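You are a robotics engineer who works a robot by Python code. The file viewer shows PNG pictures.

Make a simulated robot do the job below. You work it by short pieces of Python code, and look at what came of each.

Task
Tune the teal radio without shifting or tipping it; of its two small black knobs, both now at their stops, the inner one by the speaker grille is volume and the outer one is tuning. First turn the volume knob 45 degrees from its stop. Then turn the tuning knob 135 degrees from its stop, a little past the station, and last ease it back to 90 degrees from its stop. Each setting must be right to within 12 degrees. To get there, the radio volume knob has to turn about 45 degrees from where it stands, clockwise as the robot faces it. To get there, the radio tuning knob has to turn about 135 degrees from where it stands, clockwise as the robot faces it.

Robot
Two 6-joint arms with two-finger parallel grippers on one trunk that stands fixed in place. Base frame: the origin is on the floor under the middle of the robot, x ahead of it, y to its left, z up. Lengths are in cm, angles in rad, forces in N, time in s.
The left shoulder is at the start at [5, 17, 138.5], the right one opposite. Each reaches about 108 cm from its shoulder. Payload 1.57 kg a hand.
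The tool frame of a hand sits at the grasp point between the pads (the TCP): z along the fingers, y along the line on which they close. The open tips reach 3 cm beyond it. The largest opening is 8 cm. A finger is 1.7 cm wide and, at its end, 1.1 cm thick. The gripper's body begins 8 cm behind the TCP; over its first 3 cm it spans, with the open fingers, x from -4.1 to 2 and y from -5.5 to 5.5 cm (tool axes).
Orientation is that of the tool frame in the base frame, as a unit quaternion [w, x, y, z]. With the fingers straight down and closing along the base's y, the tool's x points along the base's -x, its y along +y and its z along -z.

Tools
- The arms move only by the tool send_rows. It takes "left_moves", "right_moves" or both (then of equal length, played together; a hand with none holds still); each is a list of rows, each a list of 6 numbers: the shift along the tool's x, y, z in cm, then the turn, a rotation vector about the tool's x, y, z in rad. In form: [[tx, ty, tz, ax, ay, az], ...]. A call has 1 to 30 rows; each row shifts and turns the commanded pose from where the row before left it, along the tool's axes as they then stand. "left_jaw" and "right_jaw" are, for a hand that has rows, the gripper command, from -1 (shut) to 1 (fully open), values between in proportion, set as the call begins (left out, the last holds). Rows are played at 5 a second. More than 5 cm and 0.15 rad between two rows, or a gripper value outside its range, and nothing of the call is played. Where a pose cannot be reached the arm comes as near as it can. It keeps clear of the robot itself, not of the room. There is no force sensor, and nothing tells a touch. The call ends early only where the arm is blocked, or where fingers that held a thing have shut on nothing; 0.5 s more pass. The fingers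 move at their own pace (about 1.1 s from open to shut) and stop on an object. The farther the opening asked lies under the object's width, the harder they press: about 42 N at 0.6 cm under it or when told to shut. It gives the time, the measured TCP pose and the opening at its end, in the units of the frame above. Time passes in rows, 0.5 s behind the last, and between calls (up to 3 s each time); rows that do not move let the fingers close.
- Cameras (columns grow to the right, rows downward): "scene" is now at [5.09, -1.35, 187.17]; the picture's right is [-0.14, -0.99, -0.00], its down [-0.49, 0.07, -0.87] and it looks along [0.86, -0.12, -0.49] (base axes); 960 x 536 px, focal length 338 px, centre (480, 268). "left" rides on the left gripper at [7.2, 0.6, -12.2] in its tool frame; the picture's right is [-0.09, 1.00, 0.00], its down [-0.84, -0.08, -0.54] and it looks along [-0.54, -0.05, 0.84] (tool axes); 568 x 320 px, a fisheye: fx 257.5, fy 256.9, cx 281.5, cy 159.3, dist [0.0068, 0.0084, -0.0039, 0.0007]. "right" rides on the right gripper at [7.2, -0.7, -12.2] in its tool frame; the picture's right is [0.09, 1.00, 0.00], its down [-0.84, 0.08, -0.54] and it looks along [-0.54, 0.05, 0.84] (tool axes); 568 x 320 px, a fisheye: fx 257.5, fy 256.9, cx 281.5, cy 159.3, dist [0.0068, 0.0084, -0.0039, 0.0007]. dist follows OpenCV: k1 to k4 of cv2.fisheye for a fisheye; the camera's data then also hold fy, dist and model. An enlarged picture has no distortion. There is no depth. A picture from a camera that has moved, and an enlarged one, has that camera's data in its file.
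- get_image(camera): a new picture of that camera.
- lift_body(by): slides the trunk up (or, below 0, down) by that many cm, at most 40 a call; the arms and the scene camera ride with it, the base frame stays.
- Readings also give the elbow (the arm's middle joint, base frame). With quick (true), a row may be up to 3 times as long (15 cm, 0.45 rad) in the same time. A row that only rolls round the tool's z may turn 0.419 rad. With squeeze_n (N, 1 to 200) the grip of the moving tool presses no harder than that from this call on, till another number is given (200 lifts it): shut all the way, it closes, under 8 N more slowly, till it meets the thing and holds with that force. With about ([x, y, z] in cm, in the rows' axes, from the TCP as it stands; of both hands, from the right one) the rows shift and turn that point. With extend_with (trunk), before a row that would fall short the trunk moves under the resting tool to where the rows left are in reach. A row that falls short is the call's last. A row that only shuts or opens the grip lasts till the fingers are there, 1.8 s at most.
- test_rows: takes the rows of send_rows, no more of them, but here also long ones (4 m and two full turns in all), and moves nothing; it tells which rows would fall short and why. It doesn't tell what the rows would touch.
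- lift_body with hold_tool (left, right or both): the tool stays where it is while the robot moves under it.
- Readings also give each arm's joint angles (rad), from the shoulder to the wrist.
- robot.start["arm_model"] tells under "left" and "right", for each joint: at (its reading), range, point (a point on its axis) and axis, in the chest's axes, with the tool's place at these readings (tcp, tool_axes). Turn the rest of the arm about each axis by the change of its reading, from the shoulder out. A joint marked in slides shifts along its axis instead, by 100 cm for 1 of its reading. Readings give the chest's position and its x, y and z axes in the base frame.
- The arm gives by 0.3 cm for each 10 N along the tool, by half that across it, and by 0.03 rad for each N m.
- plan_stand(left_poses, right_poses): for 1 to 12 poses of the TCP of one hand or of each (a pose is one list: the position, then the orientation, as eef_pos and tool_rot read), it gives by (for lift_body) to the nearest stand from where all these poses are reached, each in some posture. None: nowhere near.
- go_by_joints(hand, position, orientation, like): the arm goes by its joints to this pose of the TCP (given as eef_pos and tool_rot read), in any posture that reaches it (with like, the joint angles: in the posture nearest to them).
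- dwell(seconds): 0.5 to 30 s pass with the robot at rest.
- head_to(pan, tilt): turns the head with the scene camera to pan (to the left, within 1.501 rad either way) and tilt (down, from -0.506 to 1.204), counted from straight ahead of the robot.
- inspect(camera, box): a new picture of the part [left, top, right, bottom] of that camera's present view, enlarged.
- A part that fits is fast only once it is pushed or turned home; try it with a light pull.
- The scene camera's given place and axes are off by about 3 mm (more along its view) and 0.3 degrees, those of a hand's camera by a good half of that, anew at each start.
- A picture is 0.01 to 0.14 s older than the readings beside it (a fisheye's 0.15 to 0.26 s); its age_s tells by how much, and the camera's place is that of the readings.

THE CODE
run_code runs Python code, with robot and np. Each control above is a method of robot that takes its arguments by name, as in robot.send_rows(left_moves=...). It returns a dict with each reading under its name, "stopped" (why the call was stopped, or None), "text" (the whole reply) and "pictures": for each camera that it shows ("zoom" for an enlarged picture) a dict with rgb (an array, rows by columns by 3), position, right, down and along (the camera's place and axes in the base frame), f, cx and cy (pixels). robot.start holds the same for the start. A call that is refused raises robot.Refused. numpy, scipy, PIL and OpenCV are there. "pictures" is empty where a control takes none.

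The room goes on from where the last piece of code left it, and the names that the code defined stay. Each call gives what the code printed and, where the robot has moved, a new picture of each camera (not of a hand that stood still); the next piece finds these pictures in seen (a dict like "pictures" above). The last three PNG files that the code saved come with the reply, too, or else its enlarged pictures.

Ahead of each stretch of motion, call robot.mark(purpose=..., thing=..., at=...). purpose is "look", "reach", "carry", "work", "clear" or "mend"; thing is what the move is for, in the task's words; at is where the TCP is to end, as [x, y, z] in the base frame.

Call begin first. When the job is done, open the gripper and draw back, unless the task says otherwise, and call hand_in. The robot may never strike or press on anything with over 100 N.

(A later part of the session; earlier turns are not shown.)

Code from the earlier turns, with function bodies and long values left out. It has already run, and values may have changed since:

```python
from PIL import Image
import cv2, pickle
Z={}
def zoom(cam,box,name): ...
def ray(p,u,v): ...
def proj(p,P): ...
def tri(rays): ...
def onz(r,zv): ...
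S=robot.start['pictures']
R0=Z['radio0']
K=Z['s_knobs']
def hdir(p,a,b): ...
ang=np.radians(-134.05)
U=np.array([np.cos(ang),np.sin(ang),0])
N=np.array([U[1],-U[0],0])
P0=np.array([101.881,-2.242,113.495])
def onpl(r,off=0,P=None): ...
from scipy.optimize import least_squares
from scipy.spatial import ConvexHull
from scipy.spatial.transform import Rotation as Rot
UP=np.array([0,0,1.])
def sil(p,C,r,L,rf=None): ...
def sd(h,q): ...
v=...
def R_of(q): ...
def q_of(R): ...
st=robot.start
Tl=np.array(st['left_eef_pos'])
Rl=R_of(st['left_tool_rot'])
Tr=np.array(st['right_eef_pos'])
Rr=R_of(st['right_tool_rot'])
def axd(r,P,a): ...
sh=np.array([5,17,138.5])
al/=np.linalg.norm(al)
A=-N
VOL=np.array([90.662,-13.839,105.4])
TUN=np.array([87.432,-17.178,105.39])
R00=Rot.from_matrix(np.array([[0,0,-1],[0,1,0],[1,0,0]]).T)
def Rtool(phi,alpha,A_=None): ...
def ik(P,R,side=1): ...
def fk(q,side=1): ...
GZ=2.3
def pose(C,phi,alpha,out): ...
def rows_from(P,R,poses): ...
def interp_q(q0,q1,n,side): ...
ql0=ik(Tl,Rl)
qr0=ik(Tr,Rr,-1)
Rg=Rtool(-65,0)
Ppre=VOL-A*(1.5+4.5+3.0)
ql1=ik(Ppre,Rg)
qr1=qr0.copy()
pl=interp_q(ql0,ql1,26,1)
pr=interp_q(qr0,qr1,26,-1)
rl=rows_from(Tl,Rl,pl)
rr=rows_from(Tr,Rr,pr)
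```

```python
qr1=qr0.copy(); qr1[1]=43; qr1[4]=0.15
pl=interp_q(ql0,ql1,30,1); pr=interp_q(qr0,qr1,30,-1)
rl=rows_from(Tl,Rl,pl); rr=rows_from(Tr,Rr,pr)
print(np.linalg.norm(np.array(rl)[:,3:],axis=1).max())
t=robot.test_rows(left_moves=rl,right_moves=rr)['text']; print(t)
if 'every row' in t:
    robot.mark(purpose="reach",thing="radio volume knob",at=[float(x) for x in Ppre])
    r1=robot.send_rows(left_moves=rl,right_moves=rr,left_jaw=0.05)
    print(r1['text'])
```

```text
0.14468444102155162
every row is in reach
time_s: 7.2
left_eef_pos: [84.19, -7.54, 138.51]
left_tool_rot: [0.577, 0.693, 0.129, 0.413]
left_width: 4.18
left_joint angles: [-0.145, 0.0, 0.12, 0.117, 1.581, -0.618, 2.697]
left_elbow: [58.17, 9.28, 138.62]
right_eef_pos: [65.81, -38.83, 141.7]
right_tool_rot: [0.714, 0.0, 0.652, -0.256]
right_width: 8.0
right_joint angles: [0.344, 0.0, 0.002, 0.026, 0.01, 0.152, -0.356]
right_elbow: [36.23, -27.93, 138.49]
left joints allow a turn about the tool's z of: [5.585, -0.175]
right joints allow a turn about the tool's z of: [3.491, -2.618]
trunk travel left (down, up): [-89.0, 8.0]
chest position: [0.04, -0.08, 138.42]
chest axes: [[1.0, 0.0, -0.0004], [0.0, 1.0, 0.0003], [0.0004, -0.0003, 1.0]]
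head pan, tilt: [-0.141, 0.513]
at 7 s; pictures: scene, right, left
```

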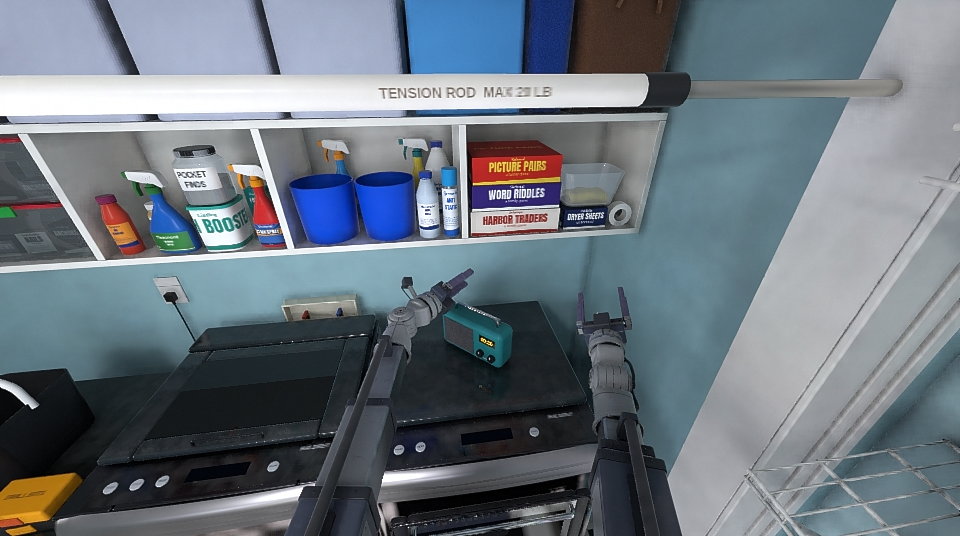

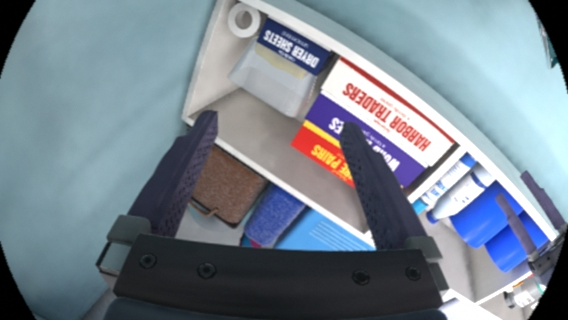

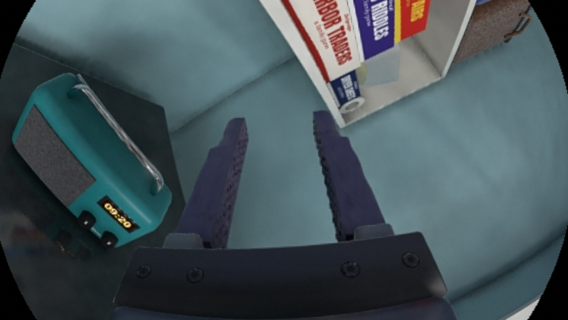

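```python
S1=dict(seen)
zoom('left',[55,170,150,265],'l1k');zoom('left',[5,65,180,255],'l1r');zoom('scene',[380,260,490,350],'s1h');
```

```text
l1k {'position': array([ 79.47,   5.4 , 142.15]), 'right': array([-0.353, -0.361,  0.863]), 'down': array([-0.891, -0.15 , -0.428]), 'along': array([ 0.284, -0.92 , -0.269]), 'f': 771.5, 'cx': 999.1, 'cy': 32.4, 'age_s': 0.208} (568, 568, 3)
l1r {'position': array([ 79.47,   5.4 , 142.15]), 'right': array([-0.353, -0.361,  0.863]), 'down': array([-0.891, -0.15 , -0.428]), 'along': array([ 0.284, -0.92 , -0.269]), 'f': 371.1, 'cx': 722.1, 'cy': 281.7, 'age_s': 0.208} (568, 568, 3)
s1h {'position': array([  5.05,  -1.34, 187.16]), 'right': array([-0.141, -0.99 , -0.   ]), 'down': array([-0.486,  0.07 , -0.871]), 'along': array([ 0.863, -0.123, -0.491]), 'f': 2012.6, 'cx': 748.0, 'cy': 47.6, 'age_s': 0.02} (536, 960, 3)
at 7 s; pictures: l1k.png, l1r.png, s1h.png
```

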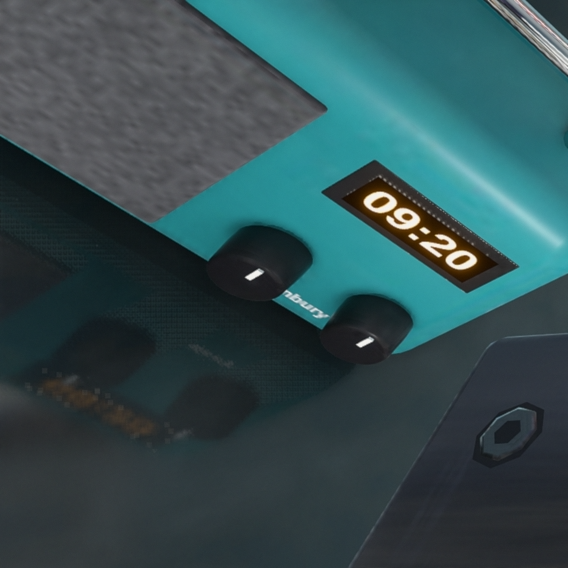

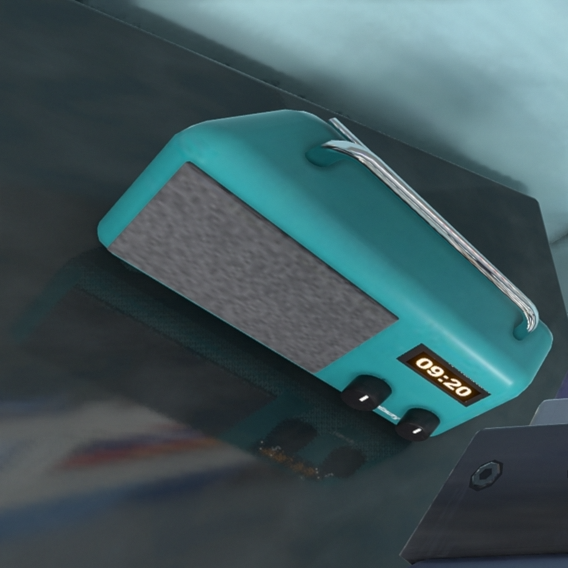

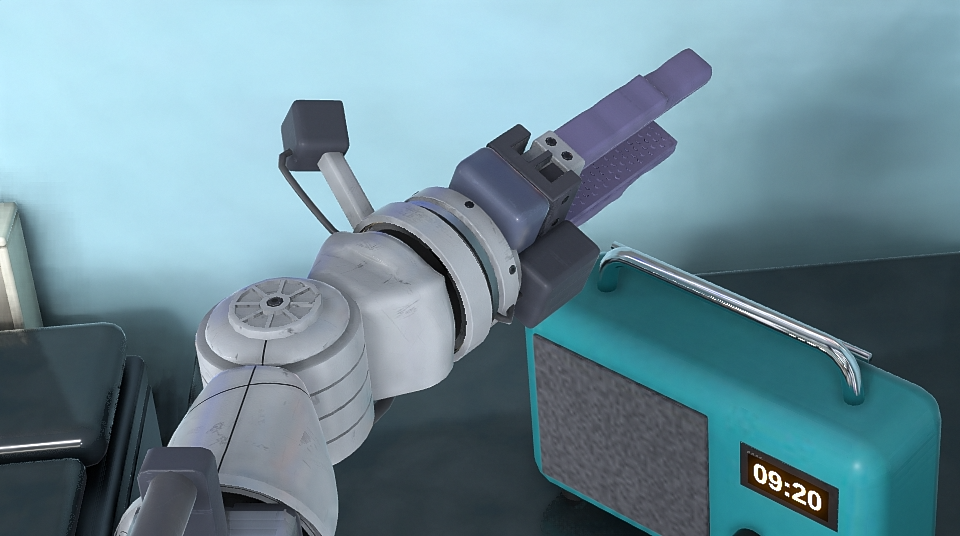

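```python
L1=Z['l1k'];L1r=Z['l1r']
F={}
for n,a,b in [('gTR',ray(R0,440,238),ray(L1,327,109)),('gBR',ray(K,277,274),ray(L1,151,222)),('gTL',ray(R0,266,155),ray(L1r,188,161)),('gBL',ray(R0,272,289),ray(L1r,108,248)),
   ('dBL',ray(K,352,91),ray(L1,321,192)),('dBR',ray(K,589,208),ray(L1,467,293)),('dTR',ray(K,591,101),ray(L1,519,266)),
   ('vmark',ray(K,344.5,260.5),ray(L1,254.5,275)),('tmark',ray(K,508.5,346),ray(L1,365,342)),('corner',ray(R0,825,65),ray(L1r,536,199))]:
    P,e=tri([a,b]);F[n]=P;print(n,P,e,(P-P0)@N,(P-P0)@U)
for a,b in (('gTL','gTR'),('gBL','gBR'),('dBL','dBR'),('vmark','tmark')):
    d=F[b]-F[a];print(np.degrees(np.arctan2(d[1],d[0])))
zoom('right',[470,160,568,320],'r1h');
T1=np.array(r1['left_eef_pos']);R1=R_of(r1['left_tool_rot'])
H=Z['s1h']
for uv in [(568,220),(599,248),(583,288),(530,328),(520,258),(545,280)]:
    o,d=ray(H,*uv); o=R1.inv().apply(o-T1); d=R1.inv().apply(d)
    print(uv,[o+d*(y-o[1])/d[1] for y in (-1.5,1.5)])
print(proj(H,T1+R1.apply([0,2.65,3])),proj(H,T1+R1.apply([0,-2.1,3])))
```

```text
gTR [ 93.215 -11.556 113.2  ] [0.07, 0.07] -0.24737679993869718 12.718941974989416
gBR [ 93.095 -11.469 102.52 ] [0.1, 0.1] -0.10020789078101919 12.740331501908196
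gTL [102.605  -2.178 112.913] [0.11, 0.11] -0.47595438159360426 -0.5488082227858716
gBL [101.848  -1.971 103.152] [0.12, 0.12] 0.21203593925585143 -0.17164641704141392
dBL [ 91.462 -13.137 109.588] [0.06, 0.06] -0.08654940166612057 15.074405266824984
dBR [ 86.792 -17.898 109.649] [0.05, 0.05] -0.03984744920953955 21.74366206199021
dTR [ 86.832 -17.888 112.786] [0.04, 0.04] -0.06276834023324572 21.708782258316877
vmark [ 89.529 -12.667 106.175] [0.07, 0.07] 1.6297132489831656 16.08118131546574
tmark [ 86.261 -16.006 106.211] [0.05, 0.05] 1.6564322442792867 20.75340111126728
corner [126.919 -45.351  98.475] [0.03, 0.03] -47.968618112615516 13.574923562971648
-135.0369974220148
-132.66471514199057
-134.45121127690652
-134.37765345855107
r1h {'position': array([ 54.3 , -37.95, 133.43]), 'right': array([ 0.368,  0.831, -0.418]), 'down': array([-0.492,  0.555,  0.67 ]), 'along': array([ 0.789, -0.041,  0.613]), 'f': 265.3, 'cx': -1.1, 'cy': -1.1, 'age_s': 0.232} (568, 568, 3)
(568, 220) [array([-1.277, -1.5  , -5.862]), array([-2.329,  1.5  , -8.323])]
(599, 248) [array([-3.189, -1.5  , -5.855]), array([-4.156,  1.5  , -8.316])]
(583, 288) [array([-4.213, -1.5  , -8.099]), array([ -5.133,   1.5  , -10.46 ])]
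(530, 328) [array([ -4.202,  -1.5  , -11.562]), array([ -5.123,   1.5  , -13.768])]
(520, 258) [array([-1.409, -1.5  , -9.216]), array([ -2.455,   1.5  , -11.527])]
(545, 280) [array([-2.89 , -1.5  , -9.174]), array([ -3.87 ,   1.5  , -11.487])]
[697.223  58.703] [665.188 124.33 ]
at 7 s; pictures: r1h.png
```

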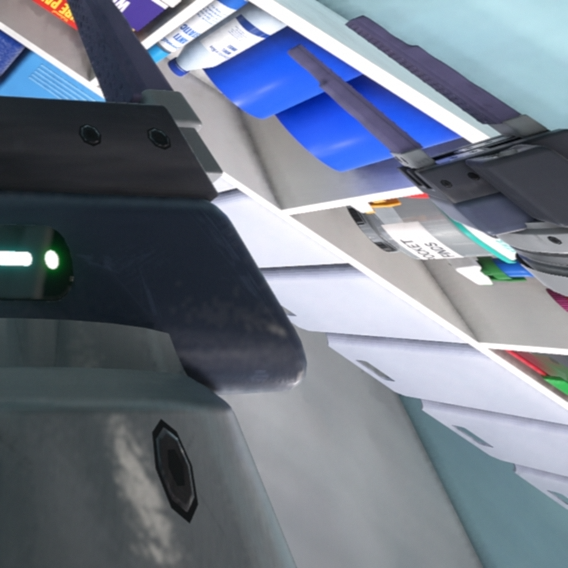

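```python
robot.mark(purpose="reach",thing="radio volume knob",at=[84.2,-7.5,105.7])
r2=robot.lift_body(by=-32.8)
print(r2['text'])
```

```text
time_s: 11.5
left_eef_pos: [83.94, -7.61, 105.75]
left_tool_rot: [0.576, 0.694, 0.129, 0.412]
left_width: 4.18
left_joint angles: [-0.147, 0.0, 0.12, 0.117, 1.578, -0.618, 2.698]
left_elbow: [58.03, 9.31, 105.75]
right_eef_pos: [65.81, -38.89, 108.92]
right_tool_rot: [0.713, 0.0, 0.652, -0.256]
right_width: 8.0
right_joint angles: [0.344, 0.0, 0.002, 0.024, 0.01, 0.15, -0.354]
right_elbow: [36.11, -28.21, 106.03]
trunk travel left (down, up): [-56.2, 40.8]
chest position: [0.07, -0.03, 105.65]
chest axes: [[1.0, 0.0, -0.0004], [0.0, 1.0, 0.0004], [0.0004, -0.0004, 1.0]]
head pan, tilt: [-0.141, 0.513]
at 12 s; pictures: scene, right, left
```

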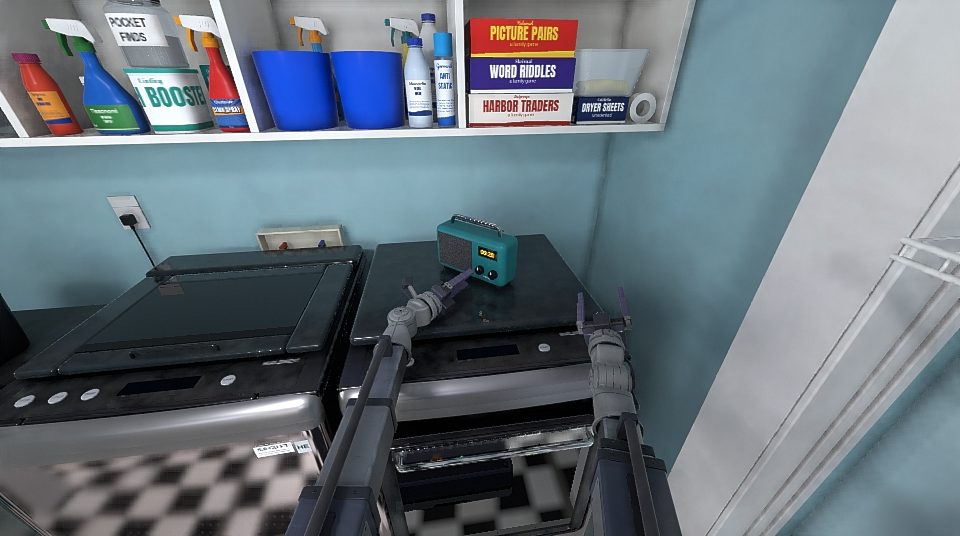

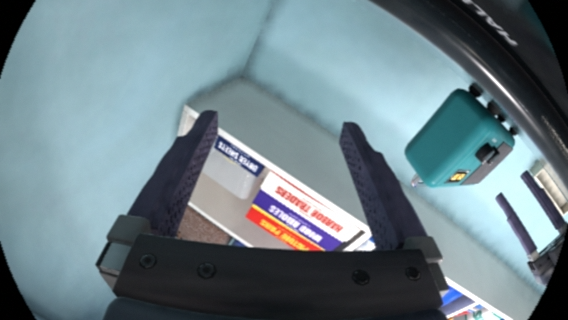

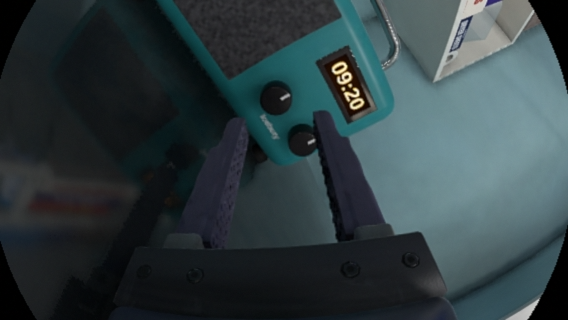

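```python
S2=dict(seen)
zoom('left',[210,40,380,170],'l2k');zoom('right',[440,110,560,230],'r2k');zoom('scene',[440,240,520,295],'s2k');
```

```text
l2k {'position': array([ 79.46,   5.31, 109.29]), 'right': array([-0.351, -0.362,  0.863]), 'down': array([-0.892, -0.152, -0.427]), 'along': array([ 0.286, -0.92 , -0.27 ]), 'f': 765.9, 'cx': 235.2, 'cy': 469.2, 'age_s': 0.216} (568, 568, 3)
r2k {'position': array([ 54.31, -38.03, 100.7 ]), 'right': array([ 0.365,  0.832, -0.418]), 'down': array([-0.491,  0.554,  0.672]), 'along': array([ 0.791, -0.041,  0.611]), 'f': 474.8, 'cx': -334.6, 'cy': 247.2, 'age_s': 0.24} (568, 568, 3)
s2k {'position': array([  5.04,  -1.33, 154.4 ]), 'right': array([-0.141, -0.99 , -0.   ]), 'down': array([-0.486,  0.07 , -0.871]), 'along': array([ 0.863, -0.123, -0.491]), 'f': 3293.3, 'cx': 480.0, 'cy': 272.9, 'age_s': 0.028} (536, 960, 3)
at 12 s; pictures: l2k.png, r2k.png, s2k.png
```

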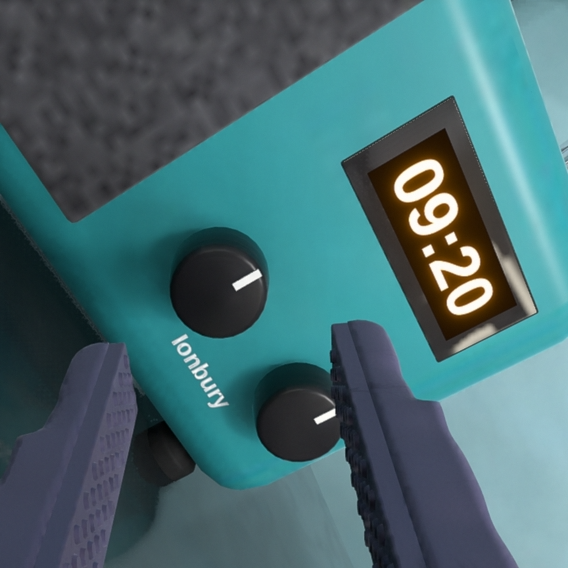

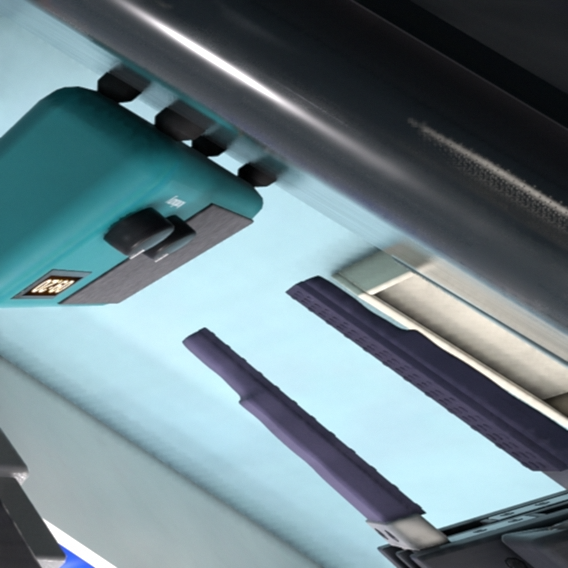

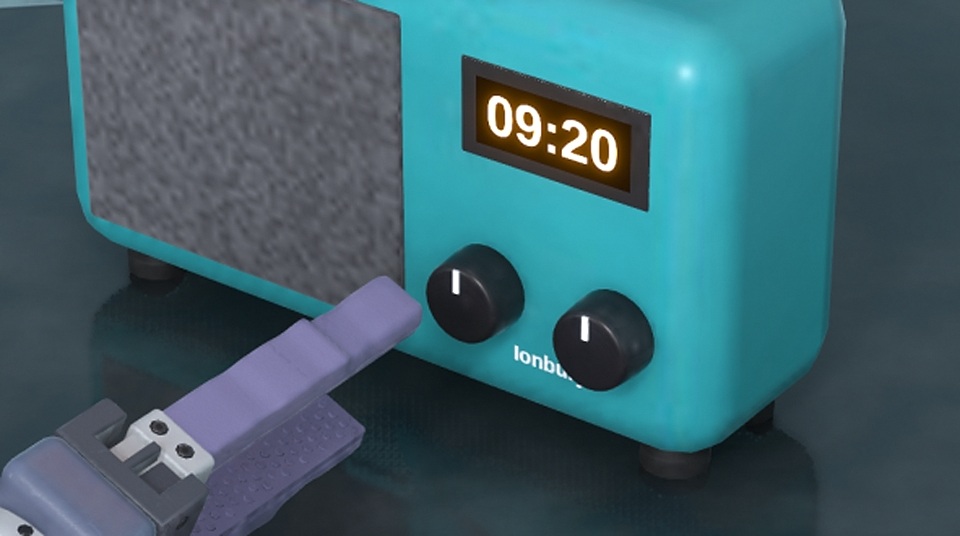

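```python
from PIL import ImageDraw
def tiles(items,name,half=30,sc=6,cols=4,gam=0.7):
    W=2*half*sc; rows=(len(items)+cols-1)//cols
    out=Image.new('RGB',(W*cols,W*rows))
    for i,(p,uv) in enumerate(items):
        u,v=int(round(uv[0])),int(round(uv[1]))
        im=Image.fromarray(p['rgb']).crop((u-half,v-half,u+half,v+half)).resize((W,W),Image.BICUBIC)
        im=Image.fromarray((255*(np.array(im)/255.)**gam).astype(np.uint8))
        d=ImageDraw.Draw(im); x=(uv[0]-u+half)*sc; y=(uv[1]-v+half)*sc
        d.line([x-8,y,x+8,y],fill='red'); d.line([x,y-8,x,y+8],fill='red'); d.text((3,3),'%.1f,%.1f'%tuple(uv),fill='yellow')
        out.paste(im,((i%cols)*W,(i//cols)*W))
    out.save(name)
L2=Z['l2k'];R2=Z['r2k'];K2=Z['s2k']
tiles([(L2,(125,344)),(L2,(137,390)),(L2,(332,325)),(L2,(331,372)),(K2,(325,393)),(K2,(364,428)),(K2,(386,277)),(K2,(421,305)),(R2,(286,292)),(R2,(183,342)),(R2,(205,328)),(R2,(318,277))],'t1.png')
tiles([(L2,(341,162)),(L2,(454,96)),(L2,(538,313)),(L2,(437,362)),(K2,(462,150)),(K2,(462,55)),(K2,(651,113)),(K2,(649,212)),(L2,(73,223)),(K2,(401,15)),(R2,(91,272)),(R2,(253,221))],'t2.png')
def mark(p,uv,h=22,thr=170):
    u,v=int(uv[0]),int(uv[1]); a=p['rgb'][v-h:v+h,u-h:u+h].astype(float).min(2)
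    m=(a>thr).astype(np.uint8); n,lab,stats,cen=cv2.connectedComponentsWithStats(m)
    k=1+np.argmin([np.hypot(*(c-h)) if s[4]>8 else 1e3 for c,s in zip(cen[1:],stats[1:])])
    ys,xs=np.nonzero(lab==k); pts=np.c_[xs+u-h+0.5,ys+v-h+0.5]
    return pts
for n,p,uv in [('K',K,(344,260)),('K',K,(508,346)),('L1',L1,(254,275)),('L1',L1,(365,342)),('L2',L2,(247,280)),('K2',K2,(456,282)),('K2',K2,(585,329))]:
    print(n,mark(p,uv).mean(0))
```

```text
K [344.037 260.702]
K [508.349 345.771]
L1 [254.171 274.951]
L1 [365.061 342.515]
L2 [247.256 280.043]
K2 [456. 282.]
K2 [584.709 328.905]
at 12 s; pictures: t1.png, t2.png
```

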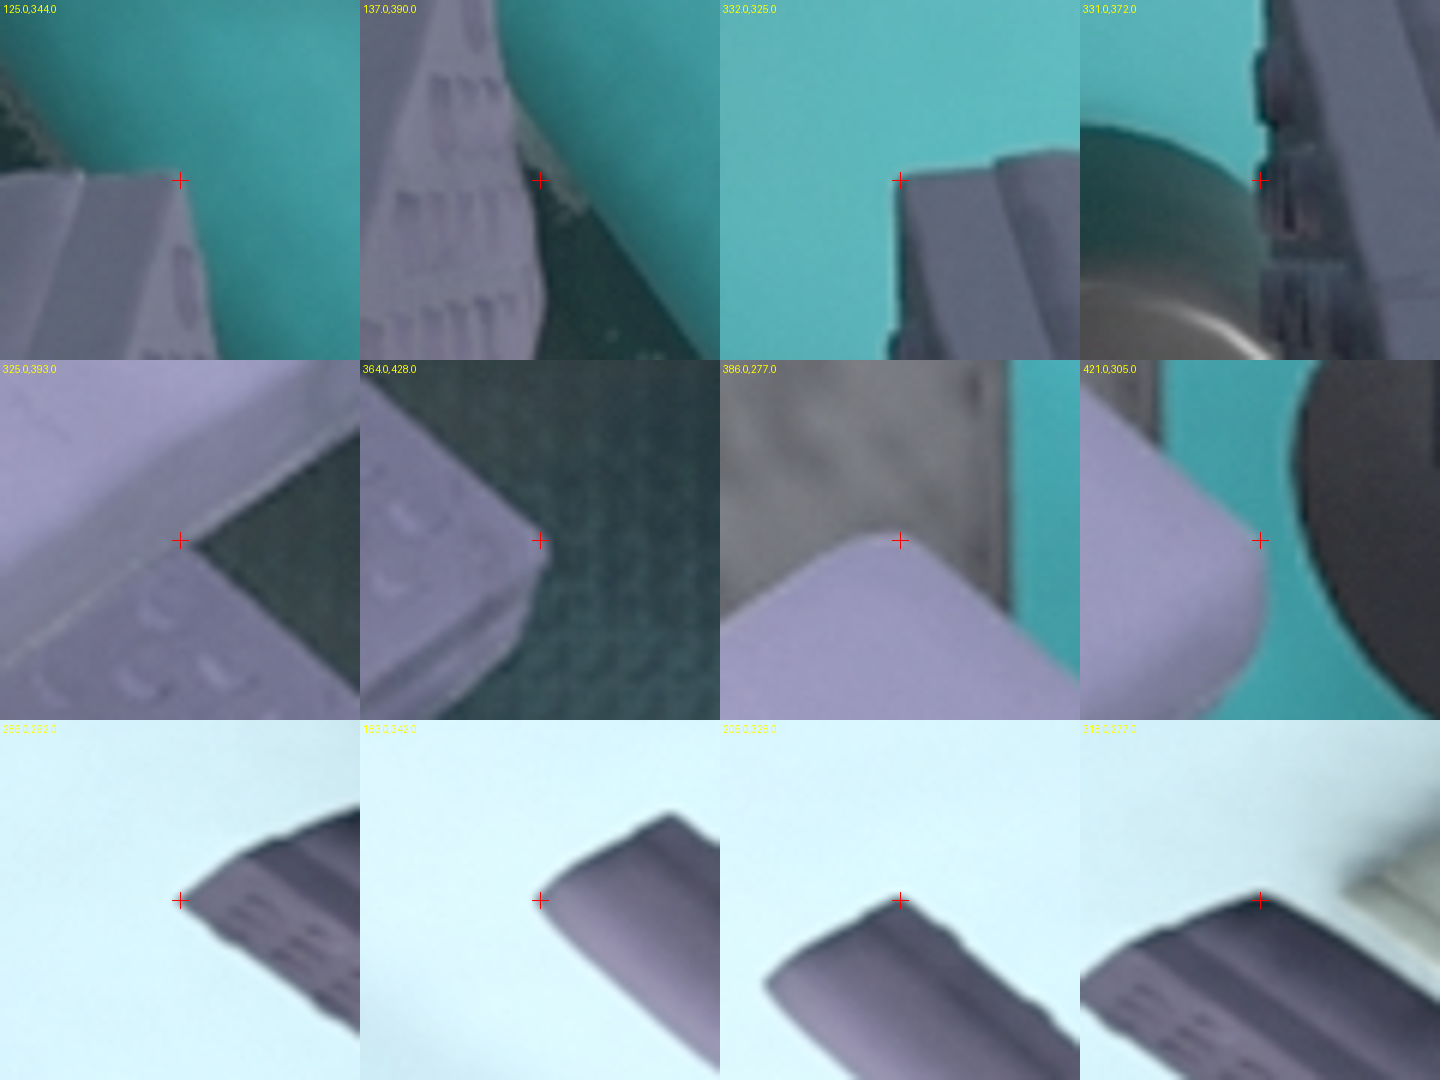

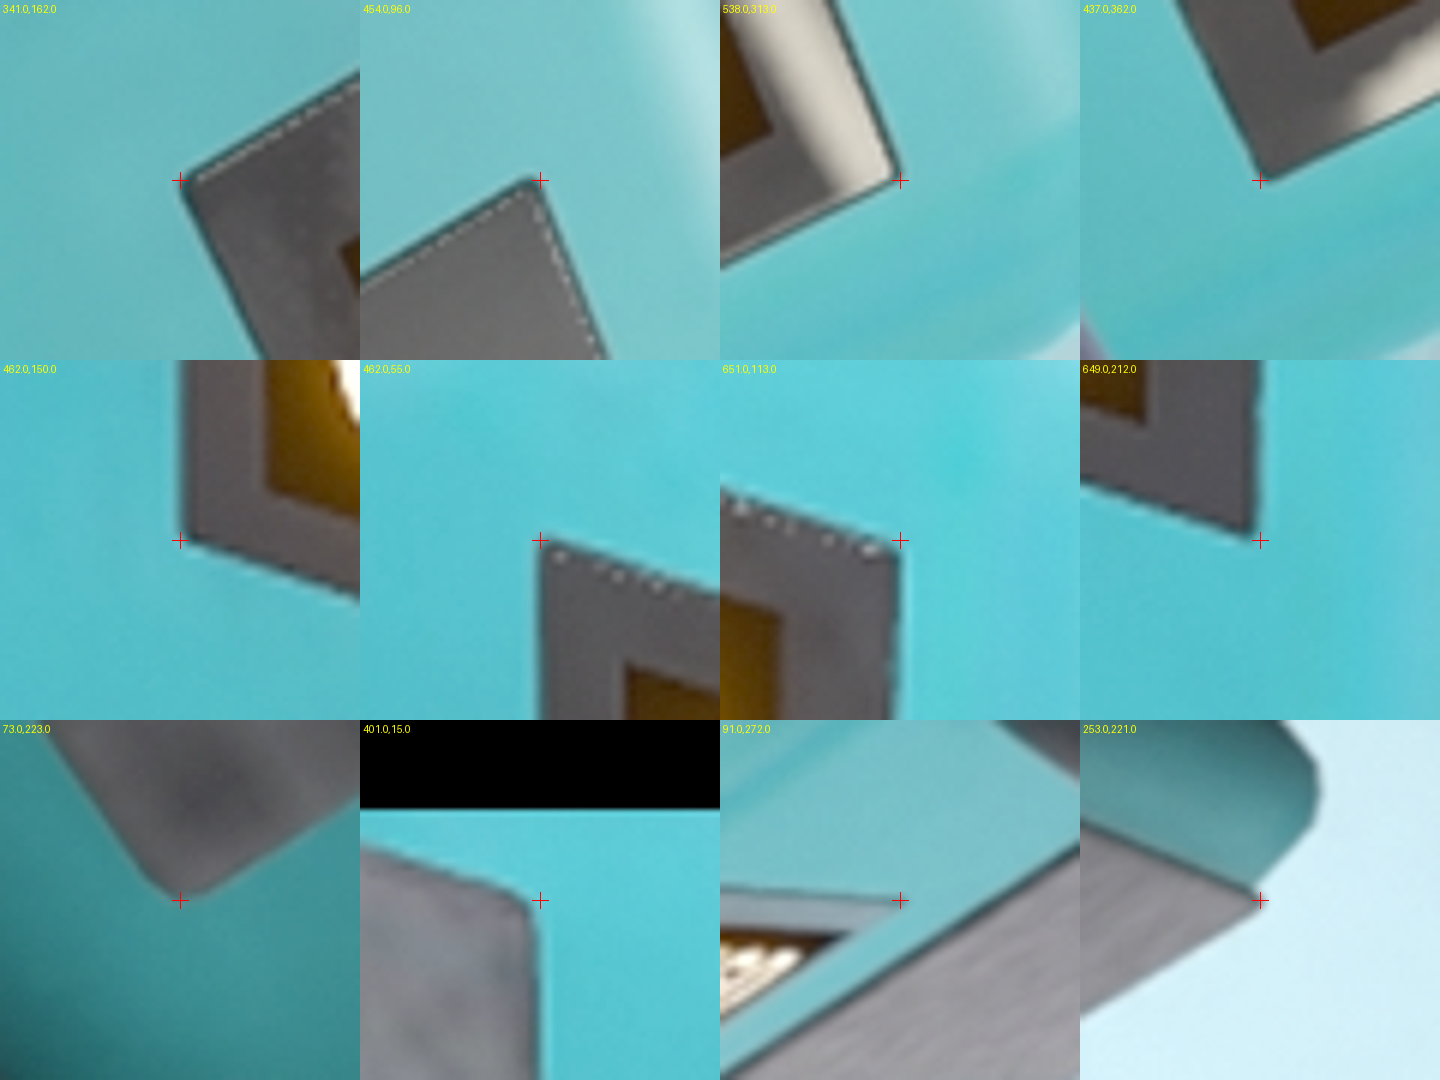

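```python
def camR(p):
    M=np.array([p['right'],p['down'],p['along']]).T; return Rot.from_matrix(M)
for rr_,pp in ((st,S['left']),(r1,S1['left']),(r2,S2['left'])):
    Rt=R_of(rr_['left_tool_rot']); print(Rt.inv().apply(pp['position']-np.array(rr_['left_eef_pos'])),(Rt.inv()*camR(pp)).as_rotvec())
MR=Rot.concatenate([R_of(a['left_tool_rot']).inv()*camR(b['left']) for a,b in ((st,S),(r1,S1),(r2,S2))]).mean(); MP=np.array([7.22,0.58,-12.2])
def tool_from_cam(p):
    Rt=camR(p)*MR.inv(); return p['position']-Rt.apply(MP),Rt
def edge_pts(p,c,r0,angs):
    a=p['rgb'].astype(float); g=(a[...,1]+a[...,2])/2-a[...,0]
    from scipy.ndimage import map_coordinates
    out=[]
    for t in np.radians(angs):
        rs=np.arange(r0*0.7,r0*1.35,0.25); x=c[0]+rs*np.cos(t); y=c[1]+rs*np.sin(t)
        v=map_coordinates(a[...,1],[y-0.5,x-0.5],order=1); dv=v[6:]-v[:-6]; gg=map_coordinates(g,[y-0.5,x-0.5],order=1)
        dv=dv*(gg[6:]>20); k=np.argmax(dv)+3; out.append((x[k],y[k]))
    return np.array(out)
views={'K':('scene',0,K),'R0':('scene',0,R0),'K2':('scene',2,K2),'L1':('left',1,L1),'L1r':('left',1,L1r),'L2':('left',2,L2),'R2':('right',2,R2)}
toolview={2:L2}; widths={2:4.18}
obs=[('K','dBL',(352,91),1.5),('K','dBR',(589,208),1.5),('K','dTR',(591,101),2),('K','vm',(344.04,260.7),1),('K','tm',(508.35,345.77),1),
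('K2','dBL',(462,150),1),('K2','dTL',(462,55),1),('K2','dTR',(651,114),1),('K2','dBR',(648.5,212.3),1),('K2','vm',(456,282),.7),('K2','tm',(584.7,328.9),.7),
('L1','dBL',(321,192),1),('L1','dBR',(467,293),1),('L1','dTR',(519,266),1),('L1','dTL',(375,160),1),('L1','vm',(254.17,274.95),.7),('L1','tm',(365.06,342.5),.7),
('L2','dBL',(341,162.3),1),('L2','dTL',(453.3,95),1),('L2','dTR',(538.3,313),1),('L2','dBR',(437.7,362.7),1),('L2','vm',(247.26,280.04),.7),
('R2','dBL',(91,272),1.5),('R2','dBR',(52,269),1.5),
('R0','gTL',(266,154),1.5),('R0','gTR',(440,238),1.5),('R0','gBL',(272,289),1.5),('K','gBR',(278,276),2.5),('K2','gTR',(401,15),1.5),('K2','gBL',(91,214),2),('L2','gBR',(73,225),1.5),('L1','gTR',(329,109),1.5),('L1','gBR',(151,223),1.5),('L1r','gTL',(188,160),1.5),('L1r','gBL',(107,248),1.5),('R2','gBL',(253,221),1.5),('R2','gBR',(211,203),1.5),
('L2',('f',1,-1),(124.7,342.3),.7),('L2',('f',1,1),(331,324.3),.7),('L2',('f',-1,-1),(138,411),3),('K2',('f',-1,-1),(365,427.5),1),('R2',('f',1,-1),(286,292),1),('R2',('f',-1,1),(205,327.5),1)]
sils=[('K',0,v),('K',1,np.array([(755,700),(780,630),(850,545),(930,465),(985,450),(1070,470),(1170,545),(1240,650),(1268,745),(1250,815),(1170,890),(1090,960),(1020,982),(940,960),(850,895),(775,790)])/4+[280,170]),
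('L2',0,edge_pts(L2,(219,283),52,[-90,-70,-50,-30,-10,10,30,50,70,90,110,140,160,180,200])),('L2',1,edge_pts(L2,(301,412),47,[-100,-80,60,80,100,120,140,160,180,200])),
('K2',0,edge_pts(K2,(475,293),49,[-150,-130,-110,-90,-70,-50,-30,-10,10,30,70,90,110,130])),('K2',1,edge_pts(K2,(603,340),50,[-170,-150,-130,-110,-90,-70,-50,-30,-10,10,30,50,70,90]))]
def fit(verbose=True):
    par={'O':(VOL,5),'yaw':([ang],.1),'geo':([4.65,0.65,1.55,-1.05,5.6,4.2,7.4,-16.3,-3.35,-2.7,8.0,1.36,1.3],1),'fin':([0.85,0.0,3.0],[.08,.05,.15]),
     'scene':(np.zeros(6),[.3,.3,.5,.005,.005,.005]),'left':(np.zeros(6),[.17,.17,.25,.003,.003,.003]),'right':(np.zeros(6),[.17,.17,.25,.003,.003,.003])}
    for n,(c,k,p) in views.items(): par[(c,k)]=(np.zeros(6),[.05]*3+[.0005 if c=='scene' else .0015]*3)
    keys=list(par); x0=np.concatenate([np.array(par[k][0],float) for k in keys]); sg=np.concatenate([np.ones(len(par[k][0]))*par[k][1] for k in keys])
    idx={};i=0
    for k in keys: n=len(par[k][0]); idx[k]=slice(i,i+n); i+=n
    def cam(x,vn,mount=True):
        c,k,p=views[vn]; e=x[idx[(c,k)]]+(x[idx[c]] if mount else 0); Rc=camR(p); q=dict(p)
        q['position']=p['position']+Rc.apply(e[:3]); M=(Rc*Rot.from_rotvec(e[3:])).as_matrix(); q['right'],q['down'],q['along']=M.T; return q
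    def tool(x,k):
        vn=[n for n,(c,kk,p) in views.items() if c=='left' and kk==k][0]; return tool_from_cam(cam(x,vn,False))
    tt=np.linspace(0,2*np.pi,72,endpoint=False)
    def res(x):
        O=x[idx['O']];a=x[idx['yaw']][0];u=np.array([np.cos(a),np.sin(a),0]);n=np.array([u[1],-u[0],0])
        sp,mr,L,u0,u1,v0,v1,g0,g1,h0,h1,rb,rf=x[idx['geo']]; fa,fb,fc=x[idx['fin']]
        pts={'vm':(0,mr,L+0.02),'tm':(sp,mr,L+0.02),'dBL':(u0,v0,0.03),'dBR':(u1,v0,0.03),'dTL':(u0,v1,0.03),'dTR':(u1,v1,0.03),'gTL':(g0,h1,.05),'gTR':(g1,h1,.05),'gBL':(g0,h0,.05),'gBR':(g1,h0,.05)}
        cams={vn:cam(x,vn) for vn in views}; out=[]
        for vn,nm,uv,s in obs:
            if nm[0]=='f':
                k=views[vn][1]; Tt,Rt=tool(x,k); P=Tt+Rt.apply([nm[1]*fa,nm[2]*(widths[k]/2+fb),fc])
            else: q=pts[nm]; P=O+u*q[0]+UP*q[1]+n*q[2]
            out+=list((proj(cams[vn],P)-uv)/s)
        for vn,kn,q in sils:
            C=O+u*sp*kn; p=cams[vn]
            P=np.vstack([C+n*o+rr*(np.outer(np.cos(tt),u)+np.outer(np.sin(tt),UP)) for o,rr in ((0.05,rb),(L-0.15,rf),(L-0.04,rf-0.05),(L,rf-0.15))])-p['position']
            zz=P@p['along']; h=ConvexHull(np.c_[p['cx']+p['f']*(P@p['right'])/zz,p['cy']+p['f']*(P@p['down'])/zz]); out+=list(sd(h,q)/1.2)
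        return np.r_[out,(x-x0)/sg]
    s=least_squares(res,x0,loss='soft_l1',f_scale=2,x_scale=sg); x=s.x
    if verbose:
        for k in keys: print(k,x[idx[k]])
        print('yaw',np.degrees(x[idx['yaw']]))
        for i,o in enumerate(obs):
            e=s.fun[2*i:2*i+2]*o[3]
            if np.abs(e).max()>1.5: print(o,e)
        print('sil rms',np.sqrt(np.mean(s.fun[2*len(obs):-len(x0)]**2)))
    O=x[idx['O']];a=x[idx['yaw']][0];u=np.array([np.cos(a),np.sin(a),0]);n=np.array([u[1],-u[0],0])
    return dict(O=O,u=u,n=n,geo=x[idx['geo']],fin=x[idx['fin']],tool=lambda k:tool(x,k),cam=lambda vn:cam(x,vn),x=x,idx=idx)
M=fit()
Tt,Rt=M['tool'](2); print(Tt,ik(Tt,Rt)); print('knob base in tool',Rt.inv().apply(M['O']-Tt),'axis',Rt.inv().apply(-M['n']))
```

```text
[  7.285   0.54  -12.184] [-0.433 -0.476  1.611]
[  7.065   0.806 -12.345] [-0.431 -0.476  1.613]
[  7.136   0.616 -12.175] [-0.429 -0.472  1.613]
O [ 90.643 -13.944 105.528]
yaw [-2.344]
geo [  4.684   0.833   1.62   -1.001   5.663   4.326   7.478 -16.416  -3.277
  -2.732   8.144   1.362   1.286]
fin [0.796 0.095 2.988]
scene [ 0.13  -0.159 -0.829  0.001 -0.    -0.001]
left [ 0.151  0.074  0.091 -0.     0.002  0.003]
right [ 0.058 -0.023  0.104  0.    -0.    -0.001]
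('scene', 0) [-0.025  0.003 -0.01  -0.    -0.     0.   ]
('scene', 2) [ 0.029 -0.007  0.003  0.     0.    -0.   ]
('left', 1) [-0.012  0.013  0.01   0.     0.     0.   ]
('left', 2) [ 0.008 -0.009 -0.009 -0.     0.     0.   ]
('right', 2) [ 0.005 -0.002  0.004  0.    -0.    -0.   ]
yaw [-134.287]
('K', 'dTR', (591, 101), 2) [0.548 1.801]
('K', 'vm', (344.04, 260.7), 1) [ 2.168 -0.877]
('K', 'tm', (508.35, 345.77), 1) [ 2.047 -0.226]
('R0', 'gBL', (272, 289), 1.5) [2.112 3.896]
('L1', 'gTR', (329, 109), 1.5) [0.072 1.516]
('L2', ('f', -1, -1), (138, 411), 3) [-0.879 -2.769]
sil rms 0.849517952946501
[ 83.928  -7.682 105.783] [ -0.149  63.752 105.668   1.58   -0.615   2.697]
knob base in tool [-0.014 -0.328  9.179] axis [-0.01  -0.001  1.   ]
at 12 s; pictures: none, as the robot has not moved
```

```python
def knob_pose(M,kn,phi,gap,wz):
    A_=-M['n']; C=M['O']+M['u']*M['geo'][0]*kn
    Gp=C-A_*(gap+0.65)   # point 2.35 along the tool
    tilt=np.arcsin((wz-Gp[2])/24.35)
    y=np.cross(A_,UP); B=Rot.from_matrix(np.array([UP,y,A_]).T)
    R=B*Rot.from_rotvec([0,-tilt,0])*Rot.from_rotvec([0,0,np.radians(phi)])
    return Gp-R.apply([0,0,2.35]),R
wz=ik(Tt,Rt)[2]
ps=[knob_pose(M,0,-65,g,wz) for g in (5.4,4.2,3.0,2.0,1.2,0.65,0.35)]
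rows=rows_from(Tt,Rt,ps); print(np.array(rows))
t=robot.test_rows(left_moves=rows)['text']; print(t)
if 'every row' in t:
    robot.mark(purpose="reach",thing="radio volume knob",at=[float(x) for x in ps[-1][0]])
    r3=robot.send_rows(left_moves=rows); print(r3['text']); print(ps[-1][0])
    zoom('left',[200,40,380,200],'l3k');zoom('right',[440,110,560,230],'r3k');zoom('scene',[440,240,520,295],'s3k');
```

```text
[[ 0.077 -0.307  0.78   0.006 -0.013 -0.001]
 [ 0.003  0.006  1.2    0.     0.     0.   ]
 [ 0.003  0.006  1.2    0.     0.     0.   ]
 [ 0.002  0.005  1.     0.     0.     0.   ]
 [ 0.002  0.004  0.8    0.     0.     0.   ]
 [ 0.001  0.003  0.55   0.     0.     0.   ]
 [ 0.001  0.002  0.3    0.     0.     0.   ]]
every row is in reach
time_s: 13.2
left_eef_pos: [88.42, -11.47, 105.49]
left_tool_rot: [0.575, 0.698, 0.13, 0.407]
left_width: 4.18
left_joint angles: [-0.19, 0.0, 0.147, 0.141, 1.56, -0.581, 2.717]
left_elbow: [62.54, 5.72, 105.6]
right_eef_pos: [65.79, -38.93, 108.9]
right_tool_rot: [0.713, 0.0, 0.653, -0.256]
right_width: 8.0
right_joint angles: [0.346, 0.0, 0.002, 0.024, 0.007, 0.15, -0.351]
right_elbow: [35.5, -27.94, 105.39]
left joints allow a turn about the tool's z of: [5.585, -0.175]
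trunk travel left (down, up): [-56.2, 40.8]
chest position: [0.08, -0.04, 105.64]
chest axes: [[1.0, 0.0, -0.0005], [0.0, 1.0, 0.0005], [0.0005, -0.0005, 1.0]]
head pan, tilt: [-0.141, 0.513]
[ 88.245 -11.605 105.541]
l3k {'position': array([ 83.93,   1.37, 109.23]), 'right': array([-0.347, -0.362,  0.865]), 'down': array([-0.897, -0.141, -0.418]), 'along': array([ 0.273, -0.922, -0.276]), 'f': 721.0, 'cx': 254.6, 'cy': 413.6, 'age_s': 0.208} (568, 568, 3)
r3k {'position': array([ 54.28, -38.06, 100.68]), 'right': array([ 0.365,  0.832, -0.418]), 'down': array([-0.491,  0.554,  0.673]), 'along': array([ 0.791, -0.041,  0.61 ]), 'f': 474.8, 'cx': -334.6, 'cy': 247.2, 'age_s': 0.232} (568, 568, 3)
s3k {'position': array([  5.05,  -1.35, 154.39]), 'right': array([-0.141, -0.99 , -0.   ]), 'down': array([-0.486,  0.07 , -0.871]), 'along': array([ 0.863, -0.123, -0.491]), 'f': 3293.3, 'cx': 480.0, 'cy': 272.9, 'age_s': 0.02} (536, 960, 3)
at 13 s; pictures: scene, left, l3k.png, r3k.png, s3k.png
```

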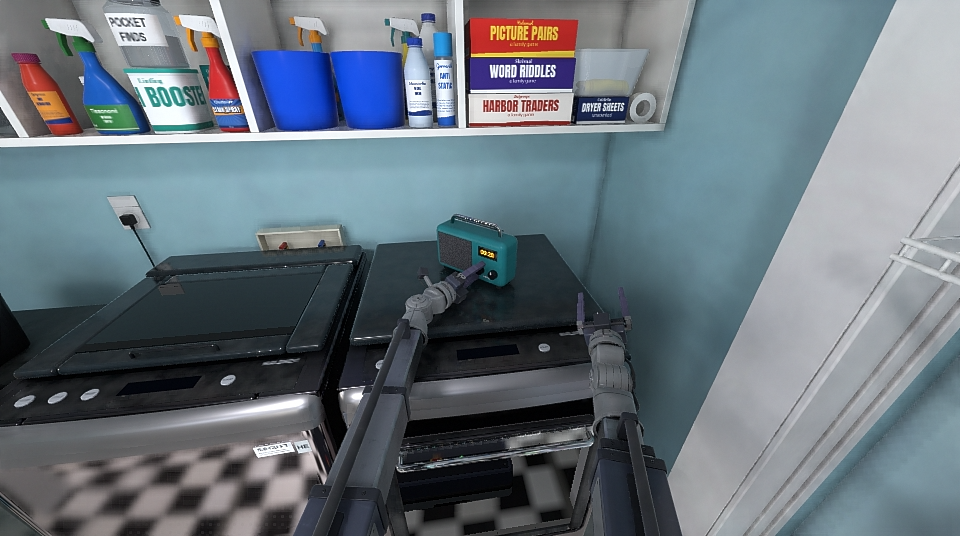

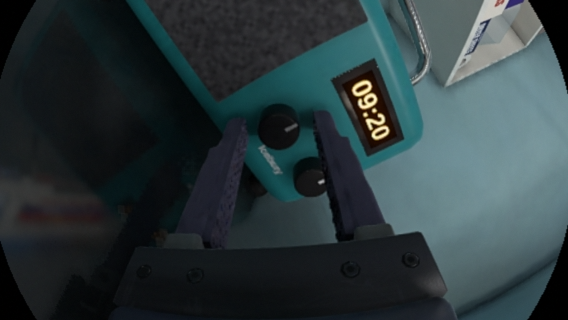

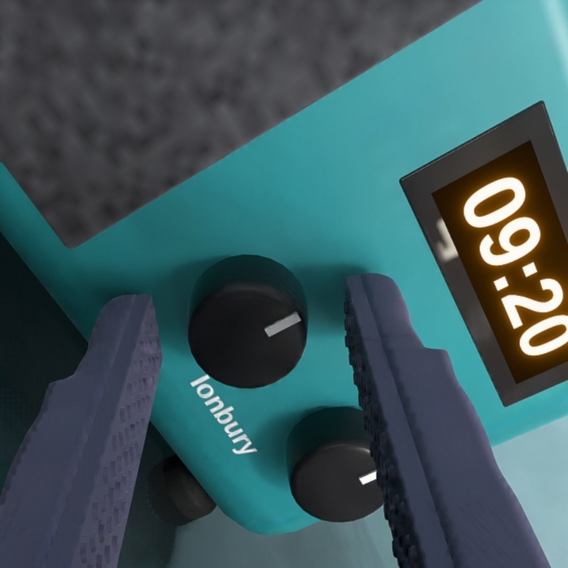

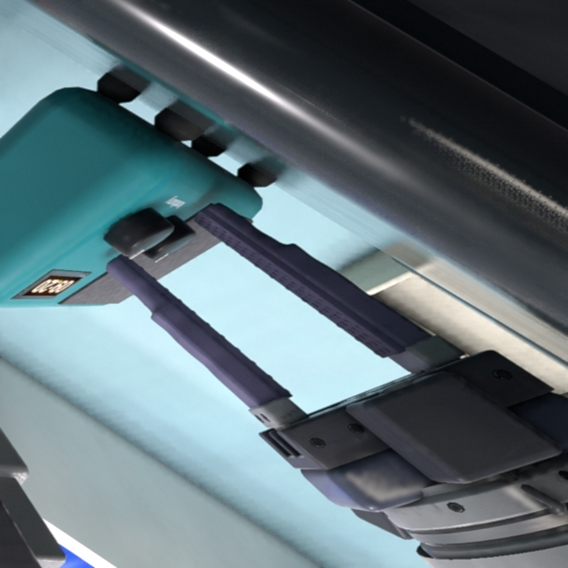

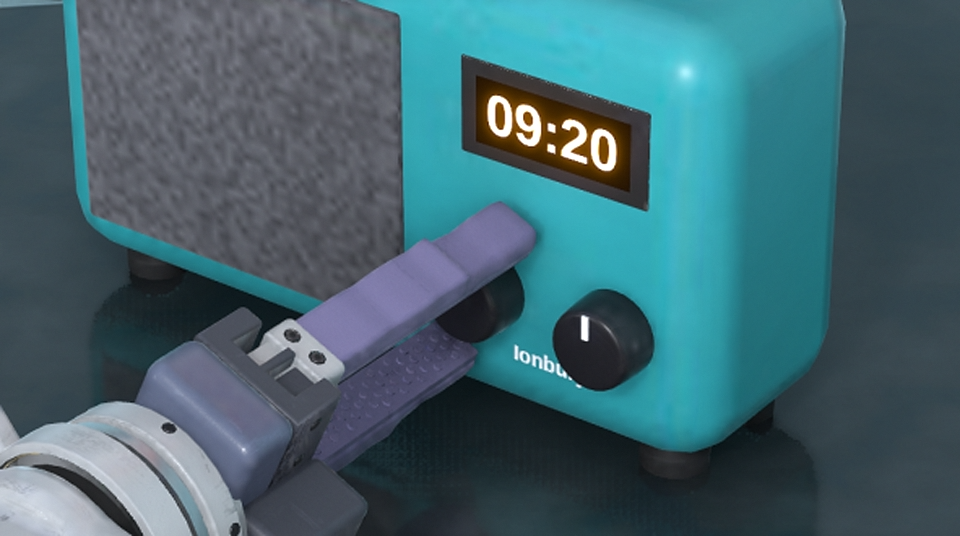

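```python
L3=Z['l3k'];R3=Z['r3k'];K3=Z['s3k']
views.update({'L3':('left',3,L3),'R3':('right',3,R3),'K3':('scene',3,K3)}); widths[3]=4.18
vm3=mark(L3,(283,324),h=26,thr=100).mean(0); print(vm3)
obs+=[('L3','vm',tuple(vm3),.7),('L3','dBL',(399.5,180),1),('L3','dTL',(542.5,100),1),('L3','dBR',(504.5,407.5),1),('L3','gBR',(69,250),2),('L3',('f',1,-1),(151,294),1),('L3',('f',1,1),(345.5,277),1),
('K3','dBL',(462,150),1),('K3','dTL',(462,55),1),('K3','dTR',(651,114),1),('K3','dBR',(648.5,212),1),('K3','tm',tuple(mark(K3,(585,329)).mean(0)),.7),('K3',('f',-1,-1),(479,349),1.5),('R3',('f',1,-1),(193,216),1.5),('R3',('f',-1,1),(126,255),2),('R3','dBL',(91,272),1.5),('R3','dBR',(52,269),1.5),('R3','gBL',(253,221),1.5)]
sils+=[('L3',0,edge_pts(L3,(248,321),62,[-130,-110,-90,-70,-50,-30,10,30,50,70,90,110,150,170,190])),('L3',1,edge_pts(L3,(338,465),54,[-120,-100,-80,60,80,100,120,140,160,180,200]))]
M=fit()
Tt,Rt=M['tool'](3); print(Tt,ik(Tt,Rt)); print('knob base in tool',Rt.inv().apply(M['O']-Tt),'axis',Rt.inv().apply(-M['n']))
tiles([(views[o[0]][2],o[2]) for o in obs if o[0] in('L3',) or (o[0] in('K3','R3') and o[1][0]=='f')],'t1.png')
```

```text
[282.503 324.94 ]
O [ 90.638 -13.967 105.532]
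yaw [-2.343]
geo [  4.674   0.844   1.633  -0.997   5.671   4.324   7.473 -16.413  -3.28
  -2.725   8.148   1.365   1.284]
fin [0.786 0.102 2.975]
scene [ 0.215 -0.229 -0.829  0.    -0.001 -0.001]
left [ 0.118  0.083  0.023 -0.001  0.004  0.003]
right [ 0.053 -0.024  0.201 -0.     0.    -0.001]
('scene', 0) [-0.027  0.002 -0.008 -0.    -0.     0.   ]
('scene', 2) [ 0.019 -0.002  0.009  0.     0.    -0.   ]
('left', 1) [-0.001  0.003  0.02   0.001  0.001  0.   ]
('left', 2) [ 0.019 -0.024  0.045  0.    -0.     0.001]
('right', 2) [ 0.01  -0.009 -0.001  0.     0.    -0.   ]
('left', 3) [-0.026  0.031 -0.078 -0.001  0.001 -0.   ]
('right', 3) [-0.005  0.007  0.009 -0.    -0.     0.   ]
('scene', 3) [ 0.013 -0.005 -0.007  0.     0.    -0.   ]
yaw [-134.253]
('K', 'dTR', (591, 101), 2) [0.934 2.243]
('K', 'vm', (344.04, 260.7), 1) [ 2.031 -0.788]
('K', 'tm', (508.35, 345.77), 1) [ 1.582 -0.39 ]
('R0', 'gBL', (272, 289), 1.5) [2.195 3.911]
('L2', ('f', -1, -1), (138, 411), 3) [-0.876 -3.777]
('K3', ('f', -1, -1), (479, 349), 1.5) [-2.934  3.778]
('R3', ('f', 1, -1), (193, 216), 1.5) [-0.86   1.999]
('R3', ('f', -1, 1), (126, 255), 2) [-4.464 -4.706]
sil rms 0.9273627365349496
[ 88.166 -11.591 105.607] [ -0.193  68.738 105.708   1.562  -0.583   2.716]
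knob base in tool [ 0.007 -0.068  3.429] axis [0.005 0.003 1.   ]
at 13 s; pictures: t1.png
```

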